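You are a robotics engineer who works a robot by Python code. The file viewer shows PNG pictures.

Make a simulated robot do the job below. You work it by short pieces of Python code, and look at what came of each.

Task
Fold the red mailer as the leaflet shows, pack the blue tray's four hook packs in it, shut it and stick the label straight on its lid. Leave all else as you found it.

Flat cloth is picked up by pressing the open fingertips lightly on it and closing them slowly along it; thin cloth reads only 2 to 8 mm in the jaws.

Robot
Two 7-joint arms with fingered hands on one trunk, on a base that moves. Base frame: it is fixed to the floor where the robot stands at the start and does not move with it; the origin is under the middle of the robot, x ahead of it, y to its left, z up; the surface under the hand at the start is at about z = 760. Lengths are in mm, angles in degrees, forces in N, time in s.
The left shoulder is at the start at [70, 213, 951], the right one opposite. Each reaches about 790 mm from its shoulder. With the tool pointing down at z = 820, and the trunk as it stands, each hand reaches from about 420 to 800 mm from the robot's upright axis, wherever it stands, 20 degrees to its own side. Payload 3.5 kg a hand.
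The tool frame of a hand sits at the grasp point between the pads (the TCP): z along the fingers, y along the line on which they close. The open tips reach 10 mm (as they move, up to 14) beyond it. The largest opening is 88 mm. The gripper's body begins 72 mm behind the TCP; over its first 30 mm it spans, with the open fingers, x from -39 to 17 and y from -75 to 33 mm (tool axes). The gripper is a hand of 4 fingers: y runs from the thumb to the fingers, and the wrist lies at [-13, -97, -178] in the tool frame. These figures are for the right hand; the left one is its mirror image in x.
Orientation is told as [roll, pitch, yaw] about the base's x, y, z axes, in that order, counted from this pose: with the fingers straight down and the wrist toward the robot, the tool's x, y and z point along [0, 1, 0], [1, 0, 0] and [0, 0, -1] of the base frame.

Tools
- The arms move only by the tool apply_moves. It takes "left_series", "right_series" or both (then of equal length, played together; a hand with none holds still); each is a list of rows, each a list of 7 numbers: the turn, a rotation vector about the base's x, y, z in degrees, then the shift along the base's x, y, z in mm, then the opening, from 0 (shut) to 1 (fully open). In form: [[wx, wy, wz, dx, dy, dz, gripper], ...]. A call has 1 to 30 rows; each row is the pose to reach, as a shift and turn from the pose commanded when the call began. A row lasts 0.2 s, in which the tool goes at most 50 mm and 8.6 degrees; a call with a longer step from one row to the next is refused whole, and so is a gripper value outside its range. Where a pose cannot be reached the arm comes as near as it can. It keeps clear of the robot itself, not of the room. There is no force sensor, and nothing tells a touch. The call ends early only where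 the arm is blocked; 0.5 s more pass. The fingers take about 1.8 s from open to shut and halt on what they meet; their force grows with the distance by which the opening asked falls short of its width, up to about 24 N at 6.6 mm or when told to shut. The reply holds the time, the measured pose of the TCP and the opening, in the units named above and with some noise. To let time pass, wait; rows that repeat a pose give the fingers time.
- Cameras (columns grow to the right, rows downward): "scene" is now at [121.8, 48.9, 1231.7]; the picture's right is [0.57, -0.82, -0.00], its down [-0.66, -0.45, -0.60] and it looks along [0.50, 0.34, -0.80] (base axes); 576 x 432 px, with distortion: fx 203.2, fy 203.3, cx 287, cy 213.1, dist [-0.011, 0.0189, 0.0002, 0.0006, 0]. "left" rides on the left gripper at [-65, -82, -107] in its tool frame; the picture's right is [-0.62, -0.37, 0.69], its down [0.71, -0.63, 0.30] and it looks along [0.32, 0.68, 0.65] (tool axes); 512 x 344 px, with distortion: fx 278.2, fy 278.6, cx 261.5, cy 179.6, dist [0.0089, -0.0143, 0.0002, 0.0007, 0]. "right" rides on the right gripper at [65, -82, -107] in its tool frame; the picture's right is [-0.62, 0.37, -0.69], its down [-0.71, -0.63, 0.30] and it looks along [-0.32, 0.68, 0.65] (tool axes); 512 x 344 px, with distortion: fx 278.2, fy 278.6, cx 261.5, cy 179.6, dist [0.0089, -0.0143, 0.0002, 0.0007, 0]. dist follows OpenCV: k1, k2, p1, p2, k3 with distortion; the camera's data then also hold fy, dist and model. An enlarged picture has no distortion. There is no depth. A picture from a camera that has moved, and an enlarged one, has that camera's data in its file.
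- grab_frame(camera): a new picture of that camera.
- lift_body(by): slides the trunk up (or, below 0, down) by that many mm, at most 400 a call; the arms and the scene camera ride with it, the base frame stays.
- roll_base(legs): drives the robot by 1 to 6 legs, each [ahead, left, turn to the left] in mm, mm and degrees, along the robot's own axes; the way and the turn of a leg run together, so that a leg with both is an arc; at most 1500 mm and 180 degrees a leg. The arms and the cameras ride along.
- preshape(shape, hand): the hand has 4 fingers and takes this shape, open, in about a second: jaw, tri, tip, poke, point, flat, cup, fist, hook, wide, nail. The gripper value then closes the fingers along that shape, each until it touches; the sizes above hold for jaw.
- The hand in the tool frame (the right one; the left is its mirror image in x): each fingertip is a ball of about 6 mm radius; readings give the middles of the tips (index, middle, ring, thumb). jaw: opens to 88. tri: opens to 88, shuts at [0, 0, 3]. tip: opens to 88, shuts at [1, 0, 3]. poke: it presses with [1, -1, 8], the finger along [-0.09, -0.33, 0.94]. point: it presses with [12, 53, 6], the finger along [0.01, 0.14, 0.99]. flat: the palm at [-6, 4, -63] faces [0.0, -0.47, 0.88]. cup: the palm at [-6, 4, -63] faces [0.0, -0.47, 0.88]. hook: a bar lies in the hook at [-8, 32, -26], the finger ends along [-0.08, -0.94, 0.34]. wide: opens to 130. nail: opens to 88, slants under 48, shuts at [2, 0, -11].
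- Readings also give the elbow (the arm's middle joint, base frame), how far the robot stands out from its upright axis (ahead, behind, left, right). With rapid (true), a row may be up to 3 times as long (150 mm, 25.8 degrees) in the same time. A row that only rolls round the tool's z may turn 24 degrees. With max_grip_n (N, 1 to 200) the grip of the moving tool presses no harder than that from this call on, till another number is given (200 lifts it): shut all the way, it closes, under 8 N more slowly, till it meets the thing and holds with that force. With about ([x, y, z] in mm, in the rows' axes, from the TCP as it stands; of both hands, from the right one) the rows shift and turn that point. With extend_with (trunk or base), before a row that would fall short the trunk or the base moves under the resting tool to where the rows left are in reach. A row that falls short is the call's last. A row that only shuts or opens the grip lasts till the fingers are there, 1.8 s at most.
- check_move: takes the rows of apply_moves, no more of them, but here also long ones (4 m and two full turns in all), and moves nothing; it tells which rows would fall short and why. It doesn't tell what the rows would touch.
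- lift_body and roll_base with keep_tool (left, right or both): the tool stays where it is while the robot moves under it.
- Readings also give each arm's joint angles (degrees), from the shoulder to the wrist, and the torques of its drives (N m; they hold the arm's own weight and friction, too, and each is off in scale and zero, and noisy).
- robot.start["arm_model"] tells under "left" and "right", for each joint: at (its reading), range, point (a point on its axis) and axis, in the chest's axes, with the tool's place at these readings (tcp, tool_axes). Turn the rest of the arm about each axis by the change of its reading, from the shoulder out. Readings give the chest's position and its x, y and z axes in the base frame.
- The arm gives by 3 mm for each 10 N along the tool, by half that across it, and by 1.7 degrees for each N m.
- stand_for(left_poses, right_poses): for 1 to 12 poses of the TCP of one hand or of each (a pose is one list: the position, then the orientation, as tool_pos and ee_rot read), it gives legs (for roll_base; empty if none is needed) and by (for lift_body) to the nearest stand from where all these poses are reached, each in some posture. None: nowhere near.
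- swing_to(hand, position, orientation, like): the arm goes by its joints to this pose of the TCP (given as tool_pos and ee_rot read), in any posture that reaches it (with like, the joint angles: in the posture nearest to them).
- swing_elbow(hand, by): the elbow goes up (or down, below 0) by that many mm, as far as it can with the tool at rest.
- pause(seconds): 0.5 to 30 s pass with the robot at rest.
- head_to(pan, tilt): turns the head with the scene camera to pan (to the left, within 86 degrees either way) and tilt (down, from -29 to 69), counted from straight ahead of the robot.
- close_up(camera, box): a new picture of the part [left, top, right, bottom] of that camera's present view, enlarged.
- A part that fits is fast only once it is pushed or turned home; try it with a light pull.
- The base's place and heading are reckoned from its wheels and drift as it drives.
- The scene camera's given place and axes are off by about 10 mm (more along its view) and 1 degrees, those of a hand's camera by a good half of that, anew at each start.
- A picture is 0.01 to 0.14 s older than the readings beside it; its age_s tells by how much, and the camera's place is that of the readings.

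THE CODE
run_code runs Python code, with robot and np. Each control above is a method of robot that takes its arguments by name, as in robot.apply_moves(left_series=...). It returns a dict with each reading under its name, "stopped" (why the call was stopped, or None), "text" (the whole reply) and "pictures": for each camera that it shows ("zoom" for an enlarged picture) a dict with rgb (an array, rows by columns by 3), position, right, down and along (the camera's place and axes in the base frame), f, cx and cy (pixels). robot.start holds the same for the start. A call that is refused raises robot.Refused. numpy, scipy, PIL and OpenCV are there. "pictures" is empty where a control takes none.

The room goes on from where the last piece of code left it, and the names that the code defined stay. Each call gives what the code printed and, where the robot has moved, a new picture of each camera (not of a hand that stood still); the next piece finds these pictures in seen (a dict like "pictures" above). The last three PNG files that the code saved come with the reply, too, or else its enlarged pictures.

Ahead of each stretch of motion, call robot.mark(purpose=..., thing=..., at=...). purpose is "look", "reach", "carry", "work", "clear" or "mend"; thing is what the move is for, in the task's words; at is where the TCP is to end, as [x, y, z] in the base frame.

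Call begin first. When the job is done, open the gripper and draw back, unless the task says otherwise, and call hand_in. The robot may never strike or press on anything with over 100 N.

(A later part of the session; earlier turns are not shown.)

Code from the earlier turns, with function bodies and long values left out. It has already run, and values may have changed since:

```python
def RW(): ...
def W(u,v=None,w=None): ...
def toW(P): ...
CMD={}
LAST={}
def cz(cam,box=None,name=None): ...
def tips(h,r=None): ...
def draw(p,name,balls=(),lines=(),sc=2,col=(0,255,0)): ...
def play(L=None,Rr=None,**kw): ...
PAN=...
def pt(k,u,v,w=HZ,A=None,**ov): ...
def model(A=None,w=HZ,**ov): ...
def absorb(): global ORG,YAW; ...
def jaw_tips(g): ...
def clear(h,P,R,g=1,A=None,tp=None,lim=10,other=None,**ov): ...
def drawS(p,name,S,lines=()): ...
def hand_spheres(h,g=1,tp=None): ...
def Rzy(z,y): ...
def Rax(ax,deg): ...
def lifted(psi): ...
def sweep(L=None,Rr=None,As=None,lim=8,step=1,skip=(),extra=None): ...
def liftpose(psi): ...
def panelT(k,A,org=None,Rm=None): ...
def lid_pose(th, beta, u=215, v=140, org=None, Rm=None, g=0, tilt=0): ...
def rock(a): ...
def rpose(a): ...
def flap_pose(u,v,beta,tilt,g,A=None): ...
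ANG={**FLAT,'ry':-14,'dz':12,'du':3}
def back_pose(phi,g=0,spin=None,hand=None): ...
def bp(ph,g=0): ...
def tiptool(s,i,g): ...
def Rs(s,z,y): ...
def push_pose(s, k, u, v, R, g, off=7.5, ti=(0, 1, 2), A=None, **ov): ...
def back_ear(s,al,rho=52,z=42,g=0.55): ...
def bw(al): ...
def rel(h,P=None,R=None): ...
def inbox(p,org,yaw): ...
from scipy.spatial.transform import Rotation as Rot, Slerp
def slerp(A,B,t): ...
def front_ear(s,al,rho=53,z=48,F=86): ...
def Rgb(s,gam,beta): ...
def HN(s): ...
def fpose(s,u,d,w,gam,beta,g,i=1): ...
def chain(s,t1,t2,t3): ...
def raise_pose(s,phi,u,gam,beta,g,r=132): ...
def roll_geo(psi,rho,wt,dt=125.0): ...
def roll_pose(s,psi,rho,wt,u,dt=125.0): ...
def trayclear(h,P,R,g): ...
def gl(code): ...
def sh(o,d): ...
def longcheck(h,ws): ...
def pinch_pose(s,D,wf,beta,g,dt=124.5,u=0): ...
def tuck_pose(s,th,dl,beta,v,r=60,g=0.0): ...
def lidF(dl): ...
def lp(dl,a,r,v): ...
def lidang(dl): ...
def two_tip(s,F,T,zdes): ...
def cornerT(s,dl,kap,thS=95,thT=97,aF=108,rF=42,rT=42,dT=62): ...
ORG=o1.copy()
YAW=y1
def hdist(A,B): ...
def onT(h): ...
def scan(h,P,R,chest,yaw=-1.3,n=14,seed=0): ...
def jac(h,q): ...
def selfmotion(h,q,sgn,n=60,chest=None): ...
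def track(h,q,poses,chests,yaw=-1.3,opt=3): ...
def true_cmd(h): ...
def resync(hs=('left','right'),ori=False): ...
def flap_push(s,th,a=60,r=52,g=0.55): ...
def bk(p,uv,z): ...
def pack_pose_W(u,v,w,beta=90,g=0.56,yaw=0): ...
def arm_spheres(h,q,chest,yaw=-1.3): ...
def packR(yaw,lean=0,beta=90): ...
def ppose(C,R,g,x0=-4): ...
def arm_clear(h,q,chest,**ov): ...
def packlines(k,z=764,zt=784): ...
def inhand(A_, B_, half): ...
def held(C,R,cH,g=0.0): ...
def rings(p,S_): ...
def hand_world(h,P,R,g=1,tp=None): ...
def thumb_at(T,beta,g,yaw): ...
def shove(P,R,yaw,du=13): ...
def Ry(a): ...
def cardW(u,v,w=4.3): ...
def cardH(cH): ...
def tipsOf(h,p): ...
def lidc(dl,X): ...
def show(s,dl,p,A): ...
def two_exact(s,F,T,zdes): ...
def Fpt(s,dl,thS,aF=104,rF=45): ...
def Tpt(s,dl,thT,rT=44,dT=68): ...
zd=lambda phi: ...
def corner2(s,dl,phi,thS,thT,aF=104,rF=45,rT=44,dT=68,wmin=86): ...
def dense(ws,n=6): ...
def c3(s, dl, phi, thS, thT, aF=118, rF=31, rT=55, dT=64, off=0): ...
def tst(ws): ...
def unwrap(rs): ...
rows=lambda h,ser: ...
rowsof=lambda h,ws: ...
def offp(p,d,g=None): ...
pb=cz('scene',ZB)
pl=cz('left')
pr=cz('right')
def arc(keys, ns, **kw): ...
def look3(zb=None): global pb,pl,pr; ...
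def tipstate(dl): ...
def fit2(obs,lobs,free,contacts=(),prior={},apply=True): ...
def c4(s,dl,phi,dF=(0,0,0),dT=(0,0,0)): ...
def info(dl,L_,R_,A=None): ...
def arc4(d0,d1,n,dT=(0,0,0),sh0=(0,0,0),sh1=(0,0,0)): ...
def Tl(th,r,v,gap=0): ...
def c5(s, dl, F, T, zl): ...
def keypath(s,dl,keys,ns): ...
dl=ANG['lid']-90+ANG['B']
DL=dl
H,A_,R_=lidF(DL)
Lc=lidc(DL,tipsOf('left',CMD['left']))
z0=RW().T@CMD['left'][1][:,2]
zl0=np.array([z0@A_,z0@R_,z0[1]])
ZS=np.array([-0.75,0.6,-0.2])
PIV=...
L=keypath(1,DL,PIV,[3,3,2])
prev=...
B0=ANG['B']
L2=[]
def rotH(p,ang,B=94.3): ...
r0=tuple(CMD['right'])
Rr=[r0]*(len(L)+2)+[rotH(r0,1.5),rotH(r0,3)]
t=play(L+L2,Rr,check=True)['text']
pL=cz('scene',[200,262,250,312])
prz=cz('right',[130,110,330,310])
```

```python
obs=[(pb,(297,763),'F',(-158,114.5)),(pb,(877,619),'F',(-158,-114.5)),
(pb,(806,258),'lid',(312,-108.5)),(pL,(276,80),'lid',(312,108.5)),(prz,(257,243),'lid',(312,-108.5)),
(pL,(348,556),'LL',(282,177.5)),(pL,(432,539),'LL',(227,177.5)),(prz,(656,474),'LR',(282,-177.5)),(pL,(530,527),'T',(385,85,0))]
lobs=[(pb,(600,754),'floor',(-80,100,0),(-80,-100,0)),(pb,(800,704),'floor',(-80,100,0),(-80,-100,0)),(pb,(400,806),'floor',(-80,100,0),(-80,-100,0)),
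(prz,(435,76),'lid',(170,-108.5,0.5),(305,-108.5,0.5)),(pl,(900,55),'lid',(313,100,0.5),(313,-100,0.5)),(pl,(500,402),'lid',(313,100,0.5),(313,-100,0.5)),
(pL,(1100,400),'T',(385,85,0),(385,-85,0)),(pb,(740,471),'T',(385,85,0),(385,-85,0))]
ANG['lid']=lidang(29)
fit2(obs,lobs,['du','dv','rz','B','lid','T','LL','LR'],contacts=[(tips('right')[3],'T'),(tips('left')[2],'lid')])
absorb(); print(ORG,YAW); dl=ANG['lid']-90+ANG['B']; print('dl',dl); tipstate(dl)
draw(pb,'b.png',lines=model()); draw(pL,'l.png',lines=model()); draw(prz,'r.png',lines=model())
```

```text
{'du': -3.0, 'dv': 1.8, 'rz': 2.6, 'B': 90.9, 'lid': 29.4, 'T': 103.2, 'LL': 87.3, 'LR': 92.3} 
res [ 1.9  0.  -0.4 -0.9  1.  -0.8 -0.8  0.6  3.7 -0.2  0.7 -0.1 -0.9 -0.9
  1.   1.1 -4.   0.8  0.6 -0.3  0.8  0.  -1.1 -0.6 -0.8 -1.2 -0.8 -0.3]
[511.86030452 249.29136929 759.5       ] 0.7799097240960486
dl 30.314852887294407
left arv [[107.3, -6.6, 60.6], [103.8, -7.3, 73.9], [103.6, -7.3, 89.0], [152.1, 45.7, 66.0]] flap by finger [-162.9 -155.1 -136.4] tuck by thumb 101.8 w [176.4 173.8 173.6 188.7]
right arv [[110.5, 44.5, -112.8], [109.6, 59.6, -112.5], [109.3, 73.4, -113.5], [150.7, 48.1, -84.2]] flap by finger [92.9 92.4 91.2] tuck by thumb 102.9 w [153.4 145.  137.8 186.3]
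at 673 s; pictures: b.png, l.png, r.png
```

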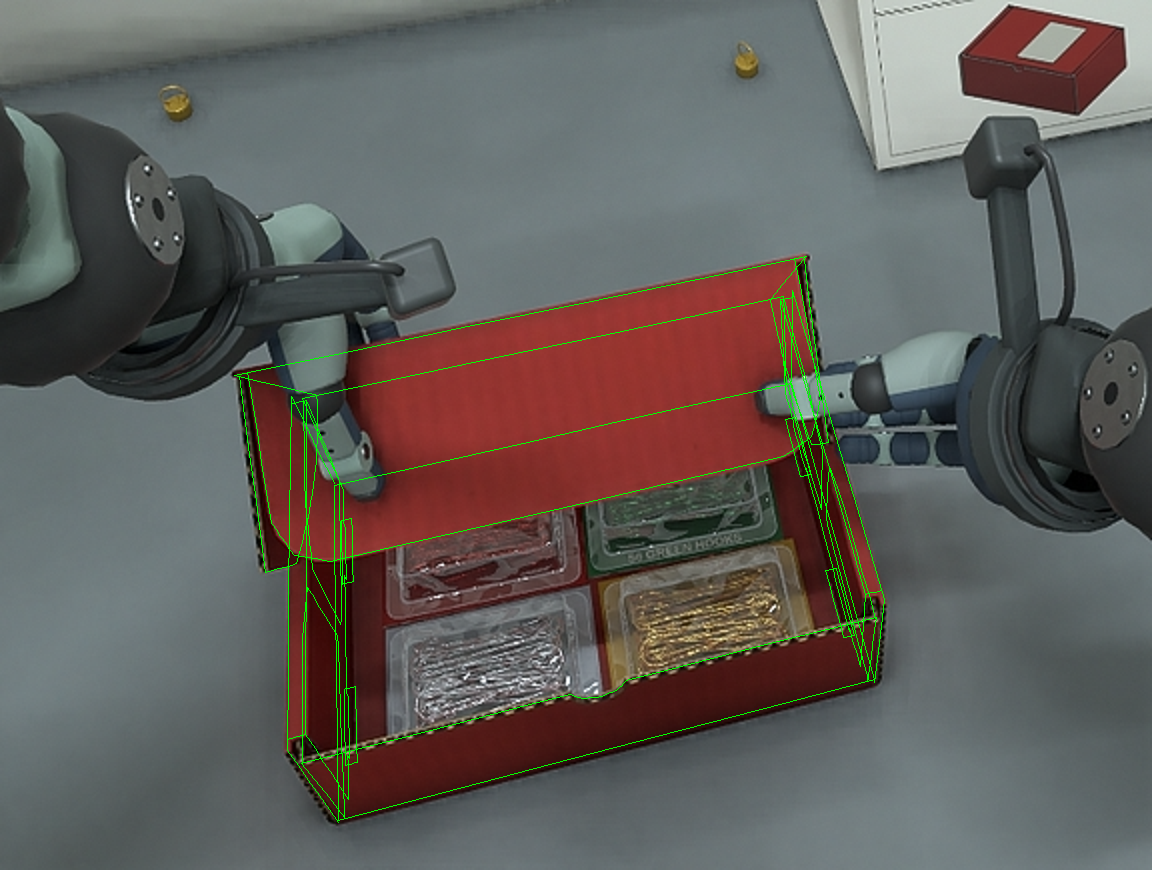

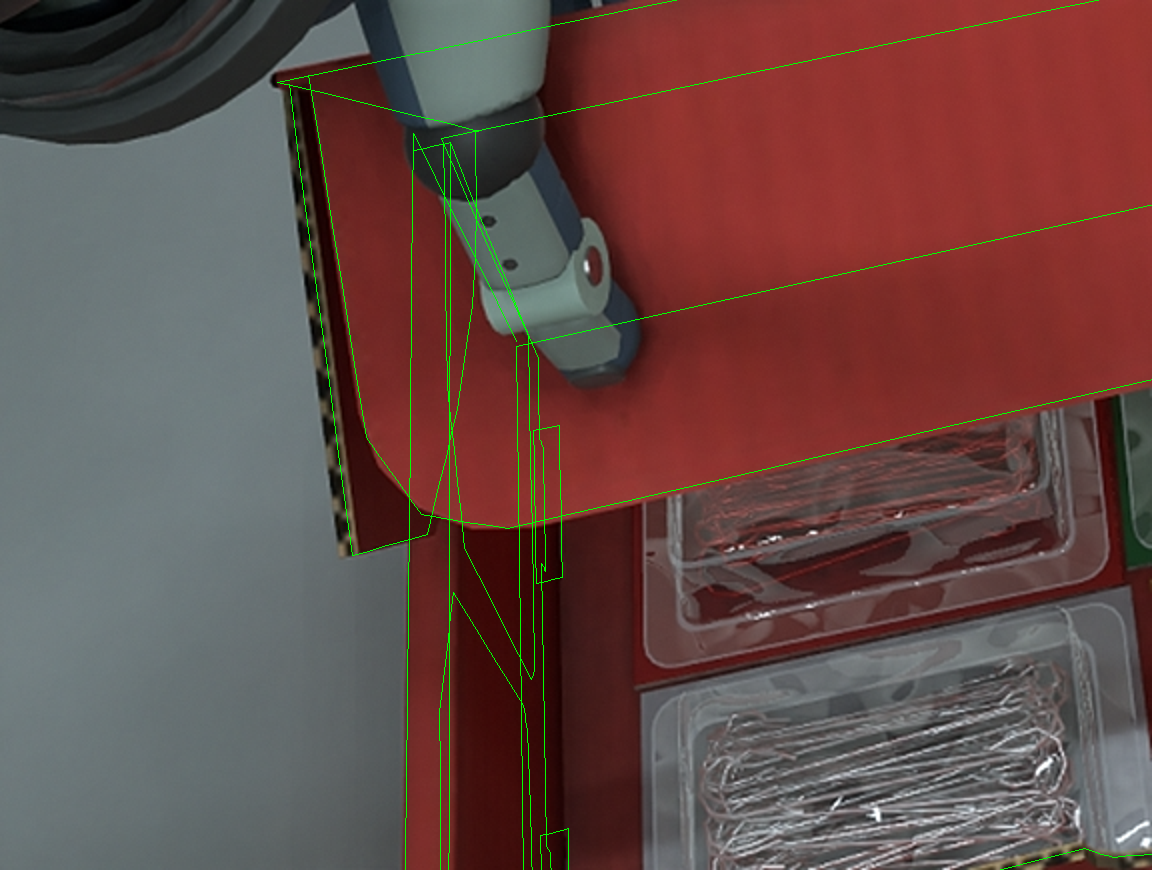

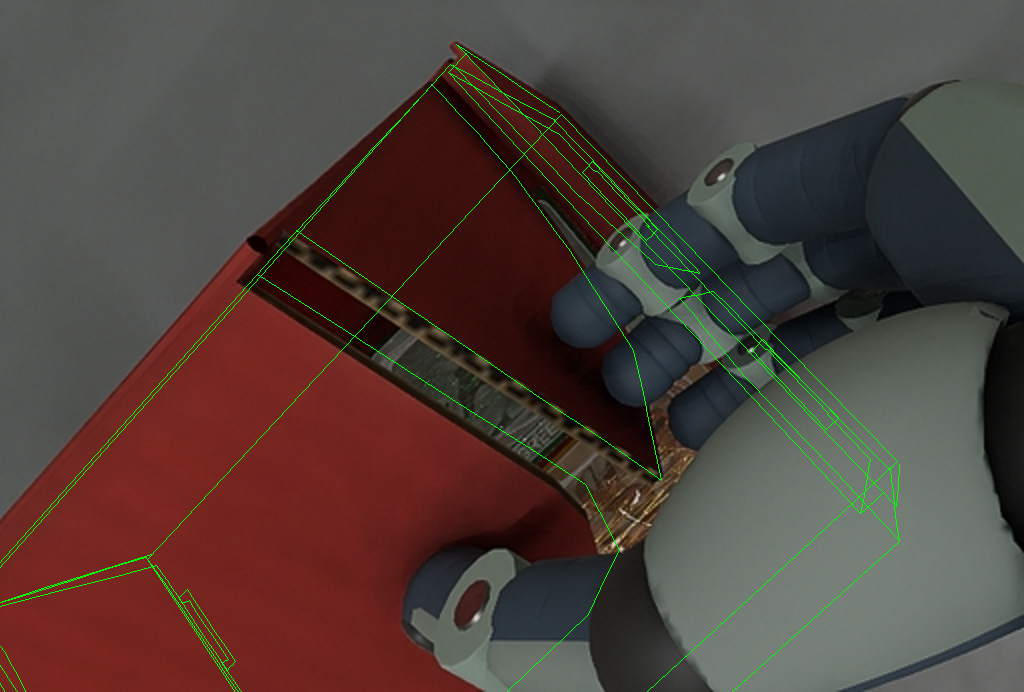

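```python
DL=dl; H,A_,R_=lidF(DL); CUR={}
for h,s in(('left',1),('right',-1)):
    Lc=lidc(DL,tipsOf(h,CMD[h])); z0=RW().T@CMD[h][1][:,2]; CUR[s]=(Lc[0],Lc[3],np.array([z0@A_,z0@R_,z0[1]])); print(h,Lc.round(1).tolist(),CUR[s][2].round(2),z0.round(2))
def zl_of(dl,zw):
    H,A_,R_=lidF(dl); zw=np.array(zw,float); return np.array([zw@A_,zw@R_,zw[1]])
def keys_path(s,keys,ns):
    out=[];ds=[]
    for a,b,n in zip(keys[:-1],keys[1:],ns):
        for t in np.linspace(0,1,n+1)[1:]:
            q=[np.array(x,float)*(1-t)+np.array(y,float)*t for x,y in zip(a,b)]; out.append(c5(s,float(q[0]),*q[1:])); ds.append(float(q[0]))
    return out,ds
KL=[(DL,*CUR[1]),(35,(106,-8,61),Tl(104,44,65),ZS),(47,(107,-8,62),Tl(104.5,44,65),ZS),(57,(108,-8,63),Tl(104.5,44,66),ZS+[0,0,-0.1])]
KR=[(DL,*CUR[-1]),(35,(112,39,-111),Tl(103,42,-84,1),zl_of(35,(0.45,0.72,-0.52))),(47,(114,33,-111),Tl(103,42,-84,1.5),zl_of(47,(0.5,0.68,-0.54))),(57,(116,30,-111),Tl(103,42,-84,1.5),zl_of(57,(0.52,0.62,-0.58)))]
L,ds=keys_path(1,KL,[3,5,4]); Rr,_=keys_path(-1,KR,[3,5,4])
for d,a,b in list(zip(ds,L,Rr))[1::2]:
    print(round(d),'L',lidc(d,tipsOf('left',a)).round(0).tolist(),clear('left',*a,lim=3,lid=lidang(d),T=103))
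    X=tipsOf('right',b); Lc=lidc(d,X); r_=np.hypot(Lc[:3,1],abs(Lc[:3,2])-107.5); th=np.degrees(np.arctan2(Lc[:3,1],abs(Lc[:3,2])-107.5)+np.arcsin(7.5/r_))
    print('   R flap',th.round(0),'w',X[:,2].round(0),'v',X[:,1].round(0),clear('right',*b,lim=3,lid=lidang(d),T=103),'apart',round(hdist(hand_world('left',*a),hand_world('right',*b))))
play(L,Rr,check=True)
```

```text
left [[105.5, -7.3, 59.9], [102.3, -5.7, 73.5], [102.4, -6.1, 87.8], [151.4, 46.3, 66.1]] [-0.74  0.64 -0.19] [-0.18 -0.19 -0.96]
right [[111.6, 44.4, -113.7], [110.0, 58.2, -111.8], [110.8, 72.5, -112.4], [152.2, 48.4, -83.5]] [-0.59 -0.14  0.8 ] [ 0.42  0.8  -0.43]
33 L [[106.0, -8.0, 61.0], [103.0, -6.0, 74.0], [103.0, -6.0, 89.0], [151.0, 45.0, 65.0]] {'lid:tip': -2, 'T:tip': 0}
   R flap [94. 95. 93.] w [151. 143. 136. 183.] v [-112. -111. -112.  -84.] {'LR:tip': -2, 'T:tip': 1} apart 130
37 L [[106.0, -8.0, 61.0], [103.0, -6.0, 75.0], [104.0, -6.0, 89.0], [151.0, 45.0, 65.0]] {'lid:tip': -2, 'T:tip': -1}
   R flap [96. 95. 92.] w [147. 138. 130. 176.] v [-111. -111. -113.  -84.] {'LR:tip': -2, 'T:tip': 1} apart 128
42 L [[107.0, -8.0, 62.0], [104.0, -6.0, 75.0], [104.0, -6.0, 90.0], [150.0, 44.0, 65.0]] {'lid:tip': -2, 'T:tip': -1}
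   R flap [97. 94. 90.] w [141. 131. 122. 165.] v [-111. -112. -115.  -84.] {'LR:tip': -3, 'T:tip': 1} apart 121
47 L [[107.0, -8.0, 62.0], [104.0, -6.0, 76.0], [105.0, -6.0, 90.0], [150.0, 44.0, 65.0]] {'lid:tip': -2, 'T:tip': -1}
   R flap [97. 93. 88.] w [134. 123. 114. 154.] v [-111. -113. -117.  -84.] {'LR:tip': -3, 'T:tip': 1} apart 114
52 L [[108.0, -8.0, 63.0], [104.0, -6.0, 76.0], [104.0, -5.0, 90.0], [150.0, 44.0, 65.0]] {'lid:tip': -3, 'T:tip': -1}
   R flap [97. 91. 86.] w [126. 115. 106. 141.] v [-111. -114. -120.  -84.] {'LR:tip': -3, 'T:tip': 1} apart 111
57 L [[108.0, -8.0, 63.0], [104.0, -5.0, 76.0], [103.0, -4.0, 90.0], [150.0, 44.0, 66.0]] {'lid:tip': -4, 'T:tip': -1}
   R flap [98. 90. 83.] w [119. 107.  98. 128.] v [-111. -115. -122.  -84.] {'LR:tip': -3, 'T:tip': 1} apart 108
every row is in reach
left fingertips at the last pose, as now bent (base frame): [[502.0, 312.0, 906.0], [506.0, 326.0, 902.0], [506.0, 340.0, 901.0], [437.0, 314.0, 885.0]]
right fingertips at the last pose, as now bent (base frame): [[479.0, 137.0, 878.0], [471.0, 133.0, 867.0], [463.0, 125.0, 858.0], [437.0, 165.0, 888.0]]
at 673 s; pictures: scene
```

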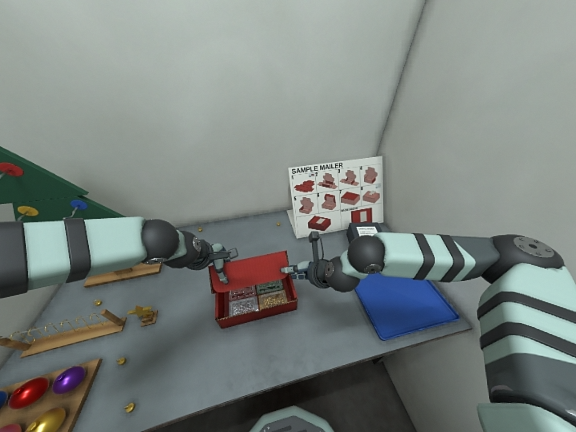

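```python
KR=[(DL,*CUR[-1]),(35,(112,40,-112.3),Tl(103,42,-84,1),zl_of(35,(0.45,0.72,-0.52))),(47,(114,33,-112.5),Tl(103,42,-84,1.5),zl_of(47,(0.5,0.68,-0.54)))]
L,ds=keys_path(1,KL[:3],[3,5]); Rr,_=keys_path(-1,KR,[3,5])
t=play(L,Rr,check=True)['text']; assert t.startswith('every row')
play(L,Rr); ANG['lid']=lidang(47); ANG['LL']=88.5; ANG['LR']=90
look3(); tipstate(47)
```

```text
every row is in reach
left fingertips at the last pose, as now bent (base frame): [[516.0, 311.0, 919.0], [518.0, 325.0, 916.0], [518.0, 339.0, 916.0], [447.0, 313.0, 911.0]]
right fingertips at the last pose, as now bent (base frame): [[486.0, 136.0, 893.0], [477.0, 134.0, 883.0], [467.0, 129.0, 874.0], [449.0, 165.0, 914.0]]
t 675.0 stopped None chest [3.6, 250.4, 1139.8]
left W [-29.5  66.9 158. ] rpy [-11.8  -6.8   1.8] err [-0.7  0.3  0.3] [0.1 0.4 0.1] w 56.9 jaw 
   q [128.4, 16.4, 43.1, 127.6, 43.4, 34.1, 17.8] tq [9.82, -0.37, 3.2, -1.08, -0.08, -0.02, 0.08] 
   tips [[-4.4, 33.3, 4.1], [8.8, 35.9, 2.2], [23.1, 35.3, 0.4], [0.0, -34.1, 2.9]] elb [315.9, 520.2, 1300.7]
right W [ -48.1 -100.4  142.7] rpy [ 57.2  28.3 -42.8] err [ 0.6  1.5 -0.9] [ 0.3  0.3 -0.2] w 37.6 jaw 
   q [84.7, 54.8, 80.4, 133.6, 42.7, 47.4, 40.8] tq [9.15, 0.5, 5.62, 0.89, -1.09, 0.06, -0.04] 
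   tips [[5.7, 25.0, 3.8], [-8.8, 24.9, 3.6], [-21.9, 24.5, 0.2], [0.0, -25.4, 2.0]] elb [253.1, -196.7, 1115.1]
left arv [[107.3, -7.1, 62.8], [105.3, -8.3, 76.2], [105.1, -6.8, 90.6], [151.1, 44.3, 65.3]] flap by finger [-161.4 -151.8 -134. ] tuck by thumb 103.5 w [158.9 158.3 157.1 151.1]
right arv [[112.4, 32.7, -111.7], [112.3, 47.0, -113.6], [114.4, 59.8, -117.7], [153.5, 42.9, -83.7]] flap by finger [95.9 91.7 87.4] tuck by thumb 100.8 w [133.3 122.7 114.8 153.8]
at 675 s; pictures: scene, right, left, b.png, l.png, r.png
```

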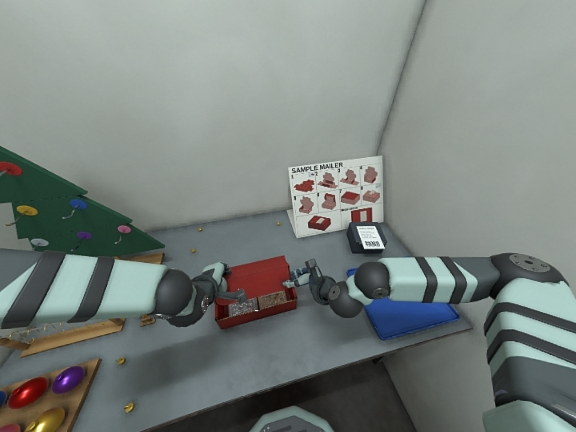

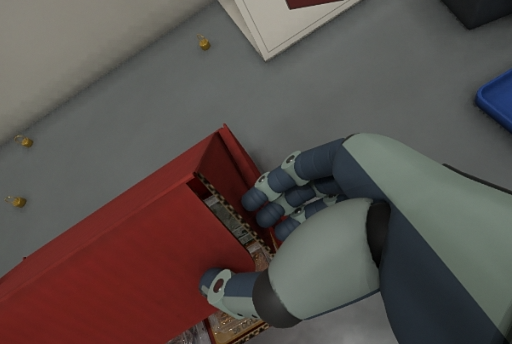

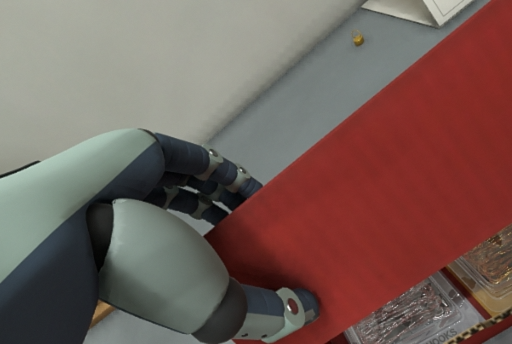

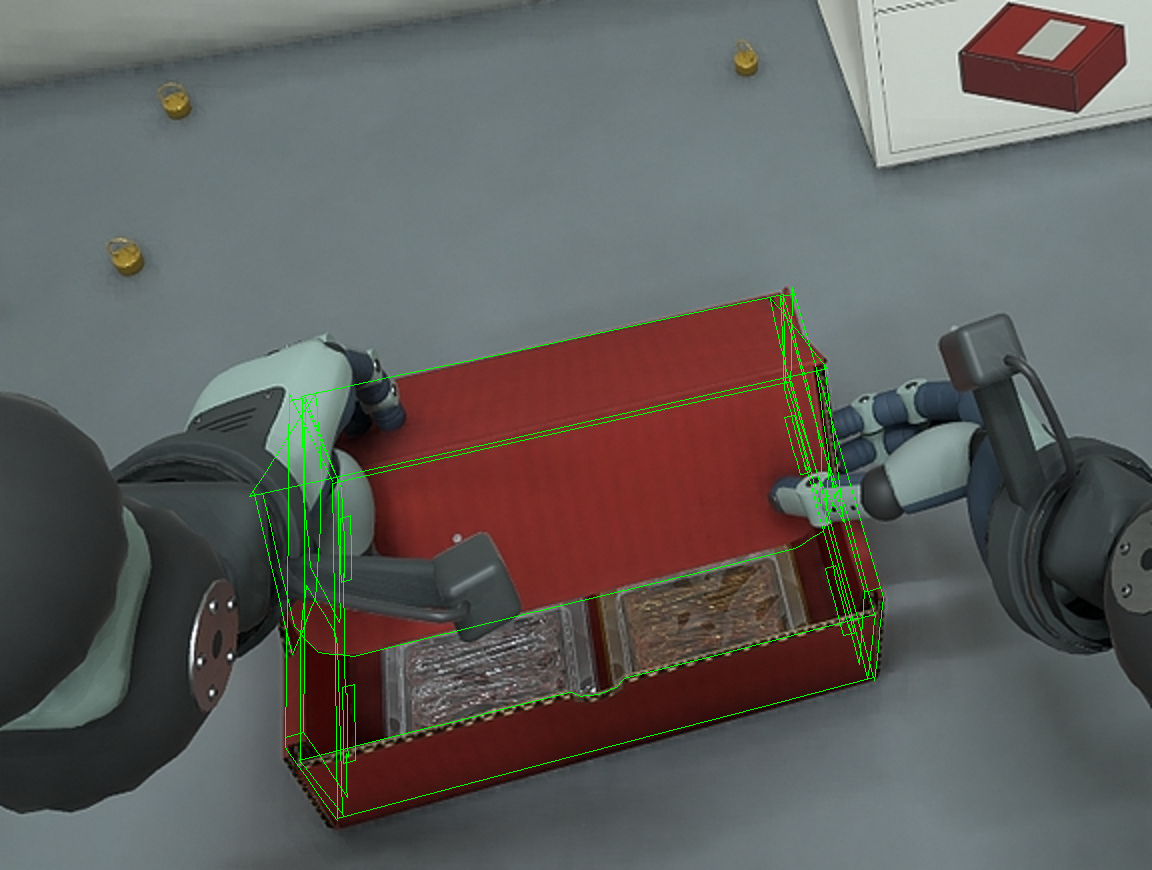

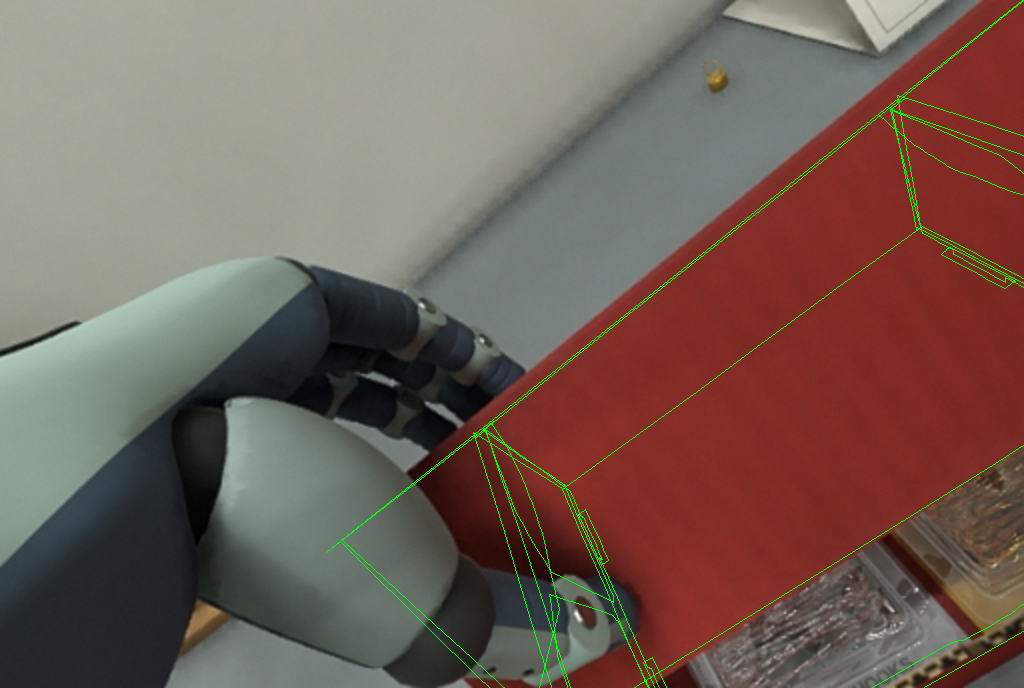

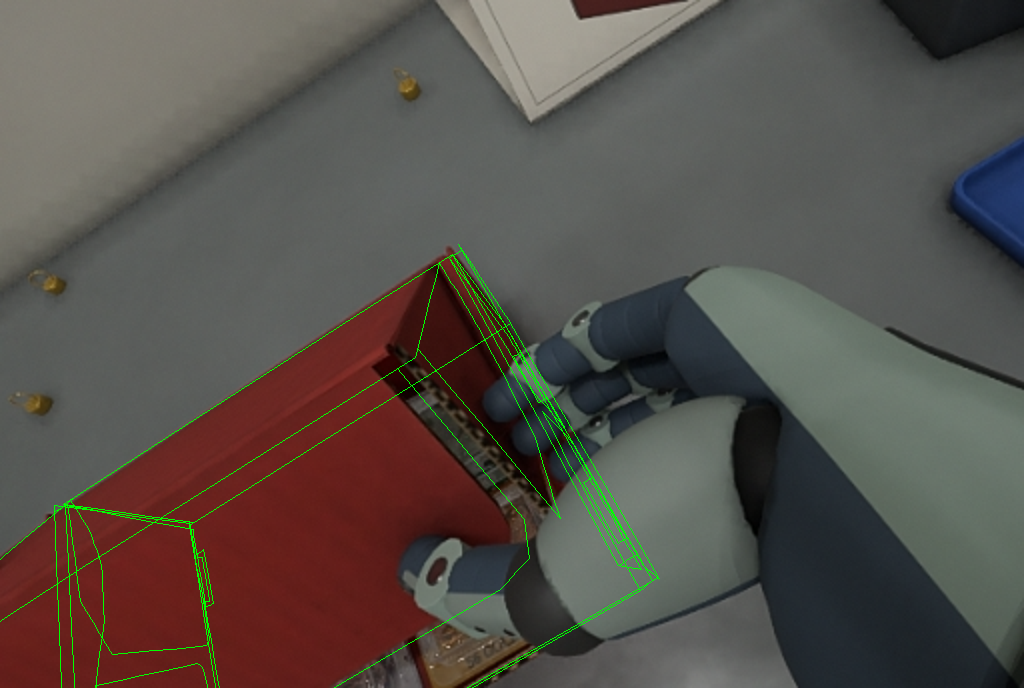

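```python
obs=[(pb,(294,767),'F',(-158,114.5)),(pb,(875,620),'F',(-158,-114.5)),(pb,(824,361),'lid',(312,-108.5)),(pr,(390,350),'lid',(312,-108.5))]
lobs=[(pb,(600,756),'floor',(-80,100,0),(-80,-100,0)),(pb,(800,704),'floor',(-80,100,0),(-80,-100,0)),(pb,(400,809),'floor',(-80,100,0),(-80,-100,0)),
(pl,(900,61),'lid',(313,100,0.5),(313,-100,0.5)),(pl,(500,393),'lid',(313,100,0.5),(313,-100,0.5)),
(pb,(740,557),'T',(385,85,0),(385,-85,0)),(pb,(420,640),'T',(385,85,0),(385,-85,0)),(pl,(800,584),'T',(385,85,0),(385,-85,0)),(pb,(600,334),'lid',(158,100,0),(158,-100,0))]
fit2(obs,lobs,['du','dv','rz','B','lid','T'],contacts=[(tips('left')[3],'T'),(tips('left')[2],'lid')])
absorb(); print(ORG,YAW); dl=ANG['lid']-90+ANG['B']; print('dl',dl); tipstate(dl)
def tipgap(**ov):
    A={**ANG,**ov}; H=pt('lid',158,0,A=A); tip=pt('T',385,0,0,A=A); wall=pt('F',-158,50,3,A=A)
    return dict(tip=tip[[0,2]].round(1),wall=wall[[0,2]].round(1),radial_gap=round(np.hypot(*(wall-H)[[0,2]])-np.hypot(*(tip-H)[[0,2]]),1))
print(tipgap(),tipgap(lid=lidang(57)),tipgap(lid=lidang(62)))
draw(pb,'b.png',lines=model())
```

```text
{'du': -1.5, 'dv': 2.5, 'rz': 0.3, 'B': 91.7, 'lid': 43.5, 'T': 105.1} 
res [-0.1  0.4 -1.6 -0.9 -0.1  0.2  2.  -0.1  0.5 -0.2  0.7  0.7 -0.4  0.3
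 -1.  -0.5  0.1  1.1  1.3]
[510.28066208 251.76945796 759.5       ] 1.0886497939112592
dl 45.22704379694343
left arv [[105.3, -5.9, 60.3], [103.3, -7.2, 73.7], [103.0, -5.7, 88.0], [147.5, 46.8, 63.1]] flap by finger [-163.8 -155.5 -141.9] tuck by thumb 107.0 w [158.9 158.3 157.1 151.1]
right arv [[109.9, 34.7, -114.0], [109.4, 49.0, -115.9], [111.1, 61.8, -120.0], [150.5, 46.1, -85.8]] flap by finger [91.6 88.9 85.4] tuck by thumb 103.6 w [133.3 122.7 114.8 153.8]
{'tip': array([-70.2, 126.2]), 'wall': array([-84.3,  80.3]), 'radial_gap': np.float64(7.2)} {'tip': array([-76.4,  95.3]), 'wall': array([-84.3,  80.3]), 'radial_gap': np.float64(7.2)} {'tip': array([-77.1,  81.9]), 'wall': array([-84.3,  80.3]), 'radial_gap': np.float64(7.2)}
at 675 s; pictures: b.png
```

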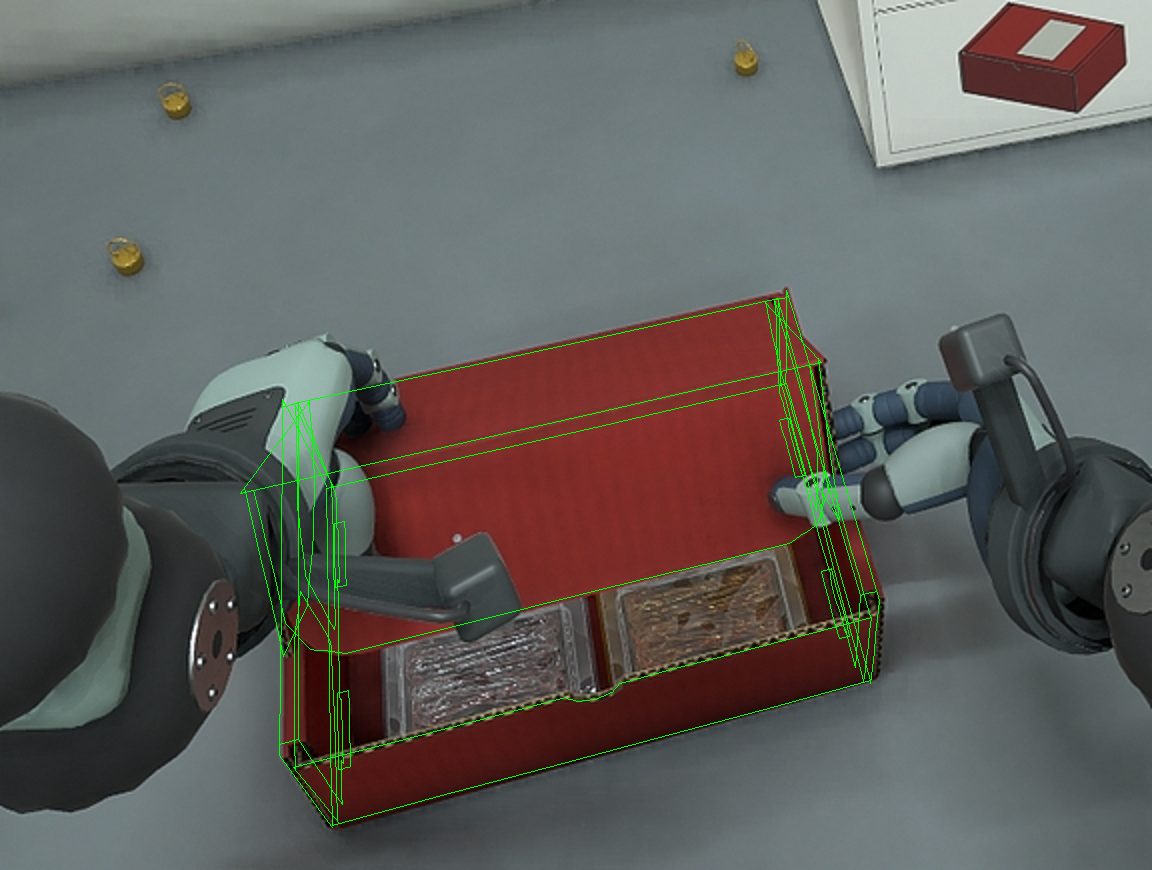

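```python
ORG=W(0,-1.2,0); DL=dl; H,A_,R_=lidF(DL)
def curkeys():
    for h,s in(('left',1),('right',-1)):
        H,A_,R_=lidF(DL); Lc=lidc(DL,tipsOf(h,CMD[h])); z0=RW().T@CMD[h][1][:,2]; CUR[s]=(Lc[0],Lc[3],np.array([z0@A_,z0@R_,z0[1]])); print(h,Lc.round(1).tolist(),CUR[s][2].round(2),z0.round(2))
curkeys()
KL=[(DL,*CUR[1]),(52,(107,-7,61),Tl(105,44,64),ZS+[0,0,-0.03]),(60,(109,-7,62),Tl(105,42,65),ZS+[0,0,-0.06]),(72,(112,-7,63),Tl(104,38,66),ZS+[0,0,-0.1])]
KR=[(DL,*CUR[-1]),(52,(116,30,-114.5),Tl(103.5,43,-85,0.5),zl_of(52,(0.5,0.66,-0.56))),(60,(119,25,-115),Tl(103.5,41,-85,0.5),zl_of(60,(0.52,0.62,-0.58))),(72,(124,16,-116),Tl(102,37,-85,1),zl_of(72,(0.55,0.55,-0.62)))]
L,ds=keys_path(1,KL,[3,4,6]); Rr,_=keys_path(-1,KR,[3,4,6])
for d,a,b in list(zip(ds,L,Rr))[0::2]:
    print(round(d),'L w',tipsOf('left',a)[:,2].round(0).tolist(),clear('left',*a,lim=6,lid=lidang(d),T=103))
    X=tipsOf('right',b)
    print('   R w',X[:,2].round(0),'v',X[:,1].round(0),clear('right',*b,lim=5,lid=lidang(d),T=103),'apart',round(hdist(hand_world('left',*a),hand_world('right',*b))))
t=play(L,Rr,check=True)['text']; assert t.startswith('every row')
play(L[:7],Rr[:7]); ANG['lid']=lidang(60)
look3(); tipstate(60)
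```

```text
left [[105.1, -6.8, 60.7], [102.2, -4.9, 74.3], [102.5, -4.7, 88.6], [146.7, 47.0, 64.0]] [-0.77  0.6  -0.2 ] [ 0.13 -0.2  -0.97]
right [[111.5, 35.1, -113.7], [110.1, 48.9, -115.4], [111.1, 62.6, -119.6], [150.4, 46.1, -85.0]] [-0.61  0.07  0.79] [ 0.39  0.79 -0.48]
47 L w [157.0, 153.0, 153.0, 146.0] {'lid:tip': -3, 'T:tip': -3}
   R w [132. 121. 112. 149.] v [-114. -116. -121.  -85.] {'LR:tip': -1, 'T:tip': 0} apart 107
52 L w [152.0, 148.0, 148.0, 138.0] {'lid:tip': -3, 'T:tip': -2}
   R w [128. 117. 108. 139.] v [-114. -118. -123.  -85.] {'LR:tip': -1, 'T:tip': 0} apart 96
56 L w [147.0, 143.0, 142.0, 128.0] {'lid:tip': -4, 'T:tip': -2}
   R w [123. 112. 102. 130.] v [-115. -119. -125.  -85.] {'LR:tip': 0, 'T:tip': 0} apart 90
60 L w [141.0, 137.0, 136.0, 119.0] {'lid:tip': -4, 'T:tip': -1}
   R w [118. 107.  97. 120.] v [-115. -120. -127.  -85.] {'LR:tip': 0, 'T:tip': 0} apart 83
64 L w [135.0, 131.0, 130.0, 110.0] {'lid:tip': -4, 'T:tip': -1}
   R w [114. 102.  93. 111.] v [-115. -121. -129.  -85.] {'LR:tip': 0, 'T:tip': 1} apart 75
68 L w [129.0, 125.0, 123.0, 100.0] {'lid:tip': -4, 'T:tip': -1}
   R w [109.  97.  88. 102.] v [-116. -122. -131.  -85.] {'LR:tip': 1, 'T:tip': 1} apart 67
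72 L w [122.0, 118.0, 116.0, 91.0] {'F:tip': 4, 'lid:tip': -5, 'T:tip': -1}
   R w [104.  92.  83.  92.] v [-116. -123. -132.  -85.] {'F:tip': 5, 'LR:tip': 1, 'T:tip': 2, 'SR:tip': 5, 'PR:tip': 5} apart 59
left hand would fall short: row 12, 13 (row 12: joint 2, 5 at its end (1 is at the shoulder); short by 6.0 mm and 3.0 degrees; another posture of the arm reaches the last pose; with extend_with the robot looks for a place from which the rows are in reach)
left fingertips at the last pose, as now bent (base frame): [[485.0, 313.0, 882.0], [488.0, 327.0, 881.0], [487.0, 341.0, 879.0], [426.0, 315.0, 849.0]]
right fingertips at the last pose, as now bent (base frame): [[467.0, 133.0, 864.0], [462.0, 126.0, 852.0], [455.0, 117.0, 844.0], [429.0, 164.0, 853.0]]
Traceback (most recent call last):
  File "code241", line 13, in <module>
    t=play(L,Rr,check=True)['text']; assert t.startswith('every row')
                                            ~~~~~~~~~~~~^^^^^^^^^^^^^
AssertionError
at 675 s; pictures: scene
```

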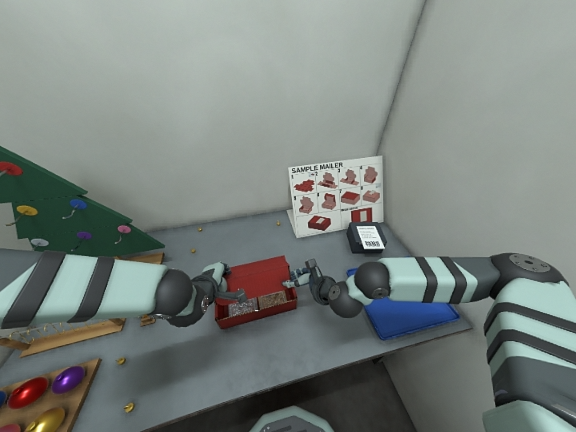

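```python
ch=np.array(LAST['r']['chest position']); qL=np.array(LAST['r']['left_joint angles'])
def lvl(dl,F,T,zl,tgt=-5.5):
    # shift the index spot so that the deepest finger lies at r=tgt
    F=np.array(F,float)
    for i in range(4):
        p=c5(1,dl,F,T,zl); F[1]-=lidc(dl,tipsOf('left',p))[:3,1].max()-tgt
    return F
for zv,aF,vF in [(-0.3,112,63),(-0.45,108,60),(-0.6,108,60),(-0.75,108,60),(-0.6,108,72)]:
    z1=np.array([-0.75,0.6,-0.2]); z2=np.array([-0.75,0.6,zv])
    K=[(DL,*CUR[1])]
    for d,f,rT,th in [(52,0.3,44,105),(60,0.65,42,105),(72,1,38,104)]:
        z=z1+(z2-z1)*f; T=Tl(th,rT,64+2*f); K.append((d,lvl(d,(106+(aF-106)*f,-7,61+(vF-61)*f),T,z),T,z))
    L,ds=keys_path(1,K,[3,4,6]); tr=track('left',qL,[p[:2] for p in L],[ch]*len(L))
    t=robot.check_move(left_series=rows('left',L))['text'].split('\n')[0]
    print(zv,aF,vF,tr[-1][0].round(0),lidc(72,tipsOf('left',L[-1])).round(0).tolist(),t[:110])
```

```text
-0.3 112 63 [ 96. -38.   3. 129. 114.  62. 144.] [[112.0, -10.0, 63.0], [108.0, -7.0, 76.0], [108.0, -5.0, 90.0], [152.0, 39.0, 66.0]] left hand would fall short: row 11, 12, 13 (row 11: joint 5 at its end (1 is at the shoulder); short by 5.0 mm
-0.45 108 60 [  91.   21.   16.  129.  -95.   61. -106.] [[108.0, -11.0, 60.0], [103.0, -7.0, 72.0], [100.0, -5.0, 86.0], [152.0, 39.0, 66.0]] every row is in reach
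-0.6 108 60 [  82.   42.   35.  128.  -68.   47. -100.] [[108.0, -13.0, 60.0], [102.0, -9.0, 72.0], [98.0, -5.0, 85.0], [152.0, 39.0, 66.0]] every row is in reach
-0.75 108 60 [ 81.  45.  36. 126. -63.  38. -93.] [[108.0, -15.0, 60.0], [101.0, -9.0, 71.0], [96.0, -5.0, 84.0], [152.0, 39.0, 66.0]] every row is in reach
-0.6 108 72 [108. -38. -20. 130. -38.  97.  27.] [[108.0, -16.0, 72.0], [103.0, -10.0, 83.0], [100.0, -5.0, 97.0], [152.0, 39.0, 66.0]] every row is in reach
at 675 s; pictures: scene
```

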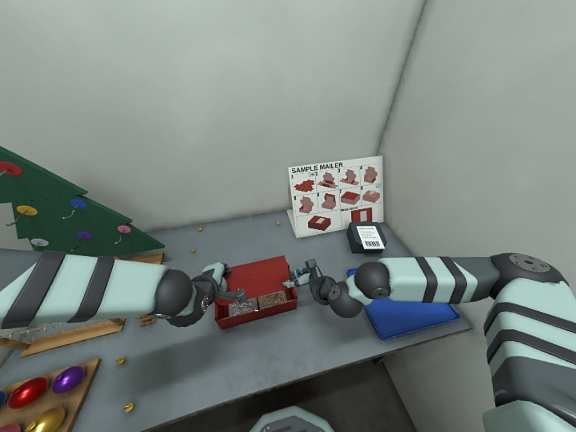

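```python
z1=np.array([-0.75,0.6,-0.2]); z2=np.array([-0.75,0.6,-0.62])
KL=[(DL,*CUR[1])]
for d,f,rT,th,aF in [(52,0.45,44,105,108),(60,0.85,41,105,111),(71,1,35,104,114)]:
    z=z1+(z2-z1)*f; T=Tl(th,rT,64+2*f); KL.append((d,lvl(d,(aF,-7,61-3*f),T,z,-5.2),T,z))
KR=[(DL,*CUR[-1]),(52,(116,30,-114.5),Tl(103.5,43,-85,0.5),zl_of(52,(0.5,0.66,-0.56))),(60,(119,25,-115),Tl(103.5,41,-85,0.5),zl_of(60,(0.52,0.62,-0.58))),(71,(124,16,-116),Tl(102,37,-85,1),zl_of(71,(0.55,0.55,-0.62)))]
L,ds=keys_path(1,KL,[3,4,6]); Rr,_=keys_path(-1,KR,[3,4,6]); tr=track('left',qL,[p[:2] for p in L],[ch]*len(L))
for d,a,b,q in list(zip(ds,L,Rr,tr))[0::2]:
    print(round(d),q[0].round(0),lidc(d,tipsOf('left',a)).round(0).tolist(),clear('left',*a,lim=6,lid=lidang(d),T=103),'apart',round(hdist(hand_world('left',*a),hand_world('right',*b))))
t=play(L,Rr,check=True)['text']; assert t.startswith('every row')
```

```text
47 [126.  21.  42. 129.  38.  40.  12.] [[106.0, -8.0, 60.0], [102.0, -5.0, 74.0], [102.0, -5.0, 88.0], [148.0, 46.0, 64.0]] {'lid:tip': -3, 'T:tip': -3} apart 114
52 [120.  31.  39. 132.  22.  50.  -6.] [[108.0, -10.0, 60.0], [103.0, -7.0, 72.0], [101.0, -5.0, 86.0], [150.0, 44.0, 65.0]] {'lid:tip': -2, 'T:tip': -2} apart 119
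56 [113.  38.  35. 133.  -3.  55. -34.] [[110.0, -11.0, 59.0], [104.0, -7.0, 71.0], [101.0, -5.0, 85.0], [150.0, 43.0, 65.0]] {'lid:tip': -2, 'T:tip': -1} apart 121
60 [104.  43.  32. 133. -32.  53. -63.] [[111.0, -11.0, 58.0], [104.0, -8.0, 70.0], [101.0, -5.0, 84.0], [151.0, 42.0, 66.0]] {'lid:tip': -2, 'T:tip': -1} apart 122
64 [ 97.  43.  32. 132. -46.  51. -78.] [[112.0, -12.0, 58.0], [105.0, -8.0, 70.0], [101.0, -5.0, 84.0], [151.0, 40.0, 66.0]] {'lid:tip': -2, 'T:tip': -1} apart 114
67 [ 90.  43.  33. 131. -56.  49. -89.] [[113.0, -12.0, 58.0], [106.0, -8.0, 70.0], [102.0, -5.0, 83.0], [152.0, 38.0, 66.0]] {'lid:tip': -2, 'T:tip': -1} apart 107
71 [ 83.  45.  37. 129. -62.  45. -98.] [[114.0, -12.0, 58.0], [107.0, -8.0, 69.0], [103.0, -5.0, 83.0], [153.0, 36.0, 66.0]] {'lid:tip': -2, 'T:tip': -1} apart 99
every row is in reach
left fingertips at the last pose, as now bent (base frame): [[485.0, 308.0, 889.0], [491.0, 320.0, 885.0], [493.0, 333.0, 881.0], [427.0, 315.0, 855.0]]
right fingertips at the last pose, as now bent (base frame): [[467.0, 133.0, 866.0], [463.0, 126.0, 854.0], [456.0, 117.0, 846.0], [429.0, 164.0, 855.0]]
at 675 s; pictures: scene
```

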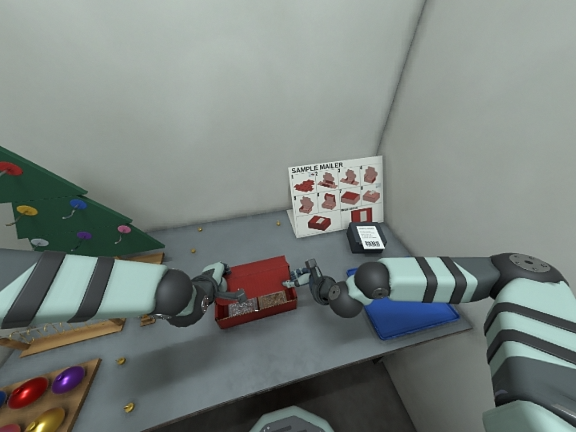

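```python
robot.mark(purpose='work',thing='mailer lid',at=L[-1][0].round(0).tolist())
play(L[:7],Rr[:7]); ANG['lid']=lidang(59)
look3(); tipstate(59); draw(pb,'b.png')
```

```text
t 677.6 stopped None chest [3.2, 249.7, 1137.5]
left W [-45.2  66.2 135.1] rpy [-28.8 -20.9  -2.7] err [-0.9  0.2  0.4] [ 0.3  0.5 -0.1] w 54.9 jaw 
   q [107.1, 41.8, 30.3, 133.7, -29.3, 53.5, -59.2] tq [9.66, -0.98, 3.18, 0.84, -0.52, 0.22, 0.01] 
   tips [[-4.6, 31.2, 4.0], [9.6, 34.5, 2.9], [23.6, 36.8, -0.7], [-1.0, -33.0, 3.1]] elb [307.2, 642.5, 1182.1]
right W [ -60.1 -102.9  119.4] rpy [ 54.2   7.3 -42.9] err [ 0.2  0.8 -0.1] [ 0.2  0.1 -0. ] w 36.3 jaw 
   q [91.3, 47.0, 54.3, 136.1, 9.4, 72.9, 10.8] tq [9.63, 0.03, 4.76, 0.95, -0.64, 0.22, 0.02] 
   tips [[5.6, 22.9, 3.6], [-8.7, 23.5, 4.1], [-22.9, 24.2, -0.4], [0.0, -25.4, 2.0]] elb [280.4, -168.0, 1126.4]
left arv [[112.5, -7.7, 58.9], [105.3, -7.0, 71.6], [100.5, -6.9, 85.4], [151.2, 43.3, 65.2]] flap by finger [-162.2 -157.2 -143.7] tuck by thumb 103.7 w [145.  140.7 138.2 121.2]
right arv [[118.9, 26.6, -114.1], [118.0, 39.9, -119.3], [120.7, 51.9, -127.7], [153.3, 44.2, -84.5]] flap by finger [92.  83.9 76.4] tuck by thumb 100.7 w [118.9 107.   98.1 121.5]
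at 678 s; pictures: scene, right, left, l.png, r.png, b.png
```

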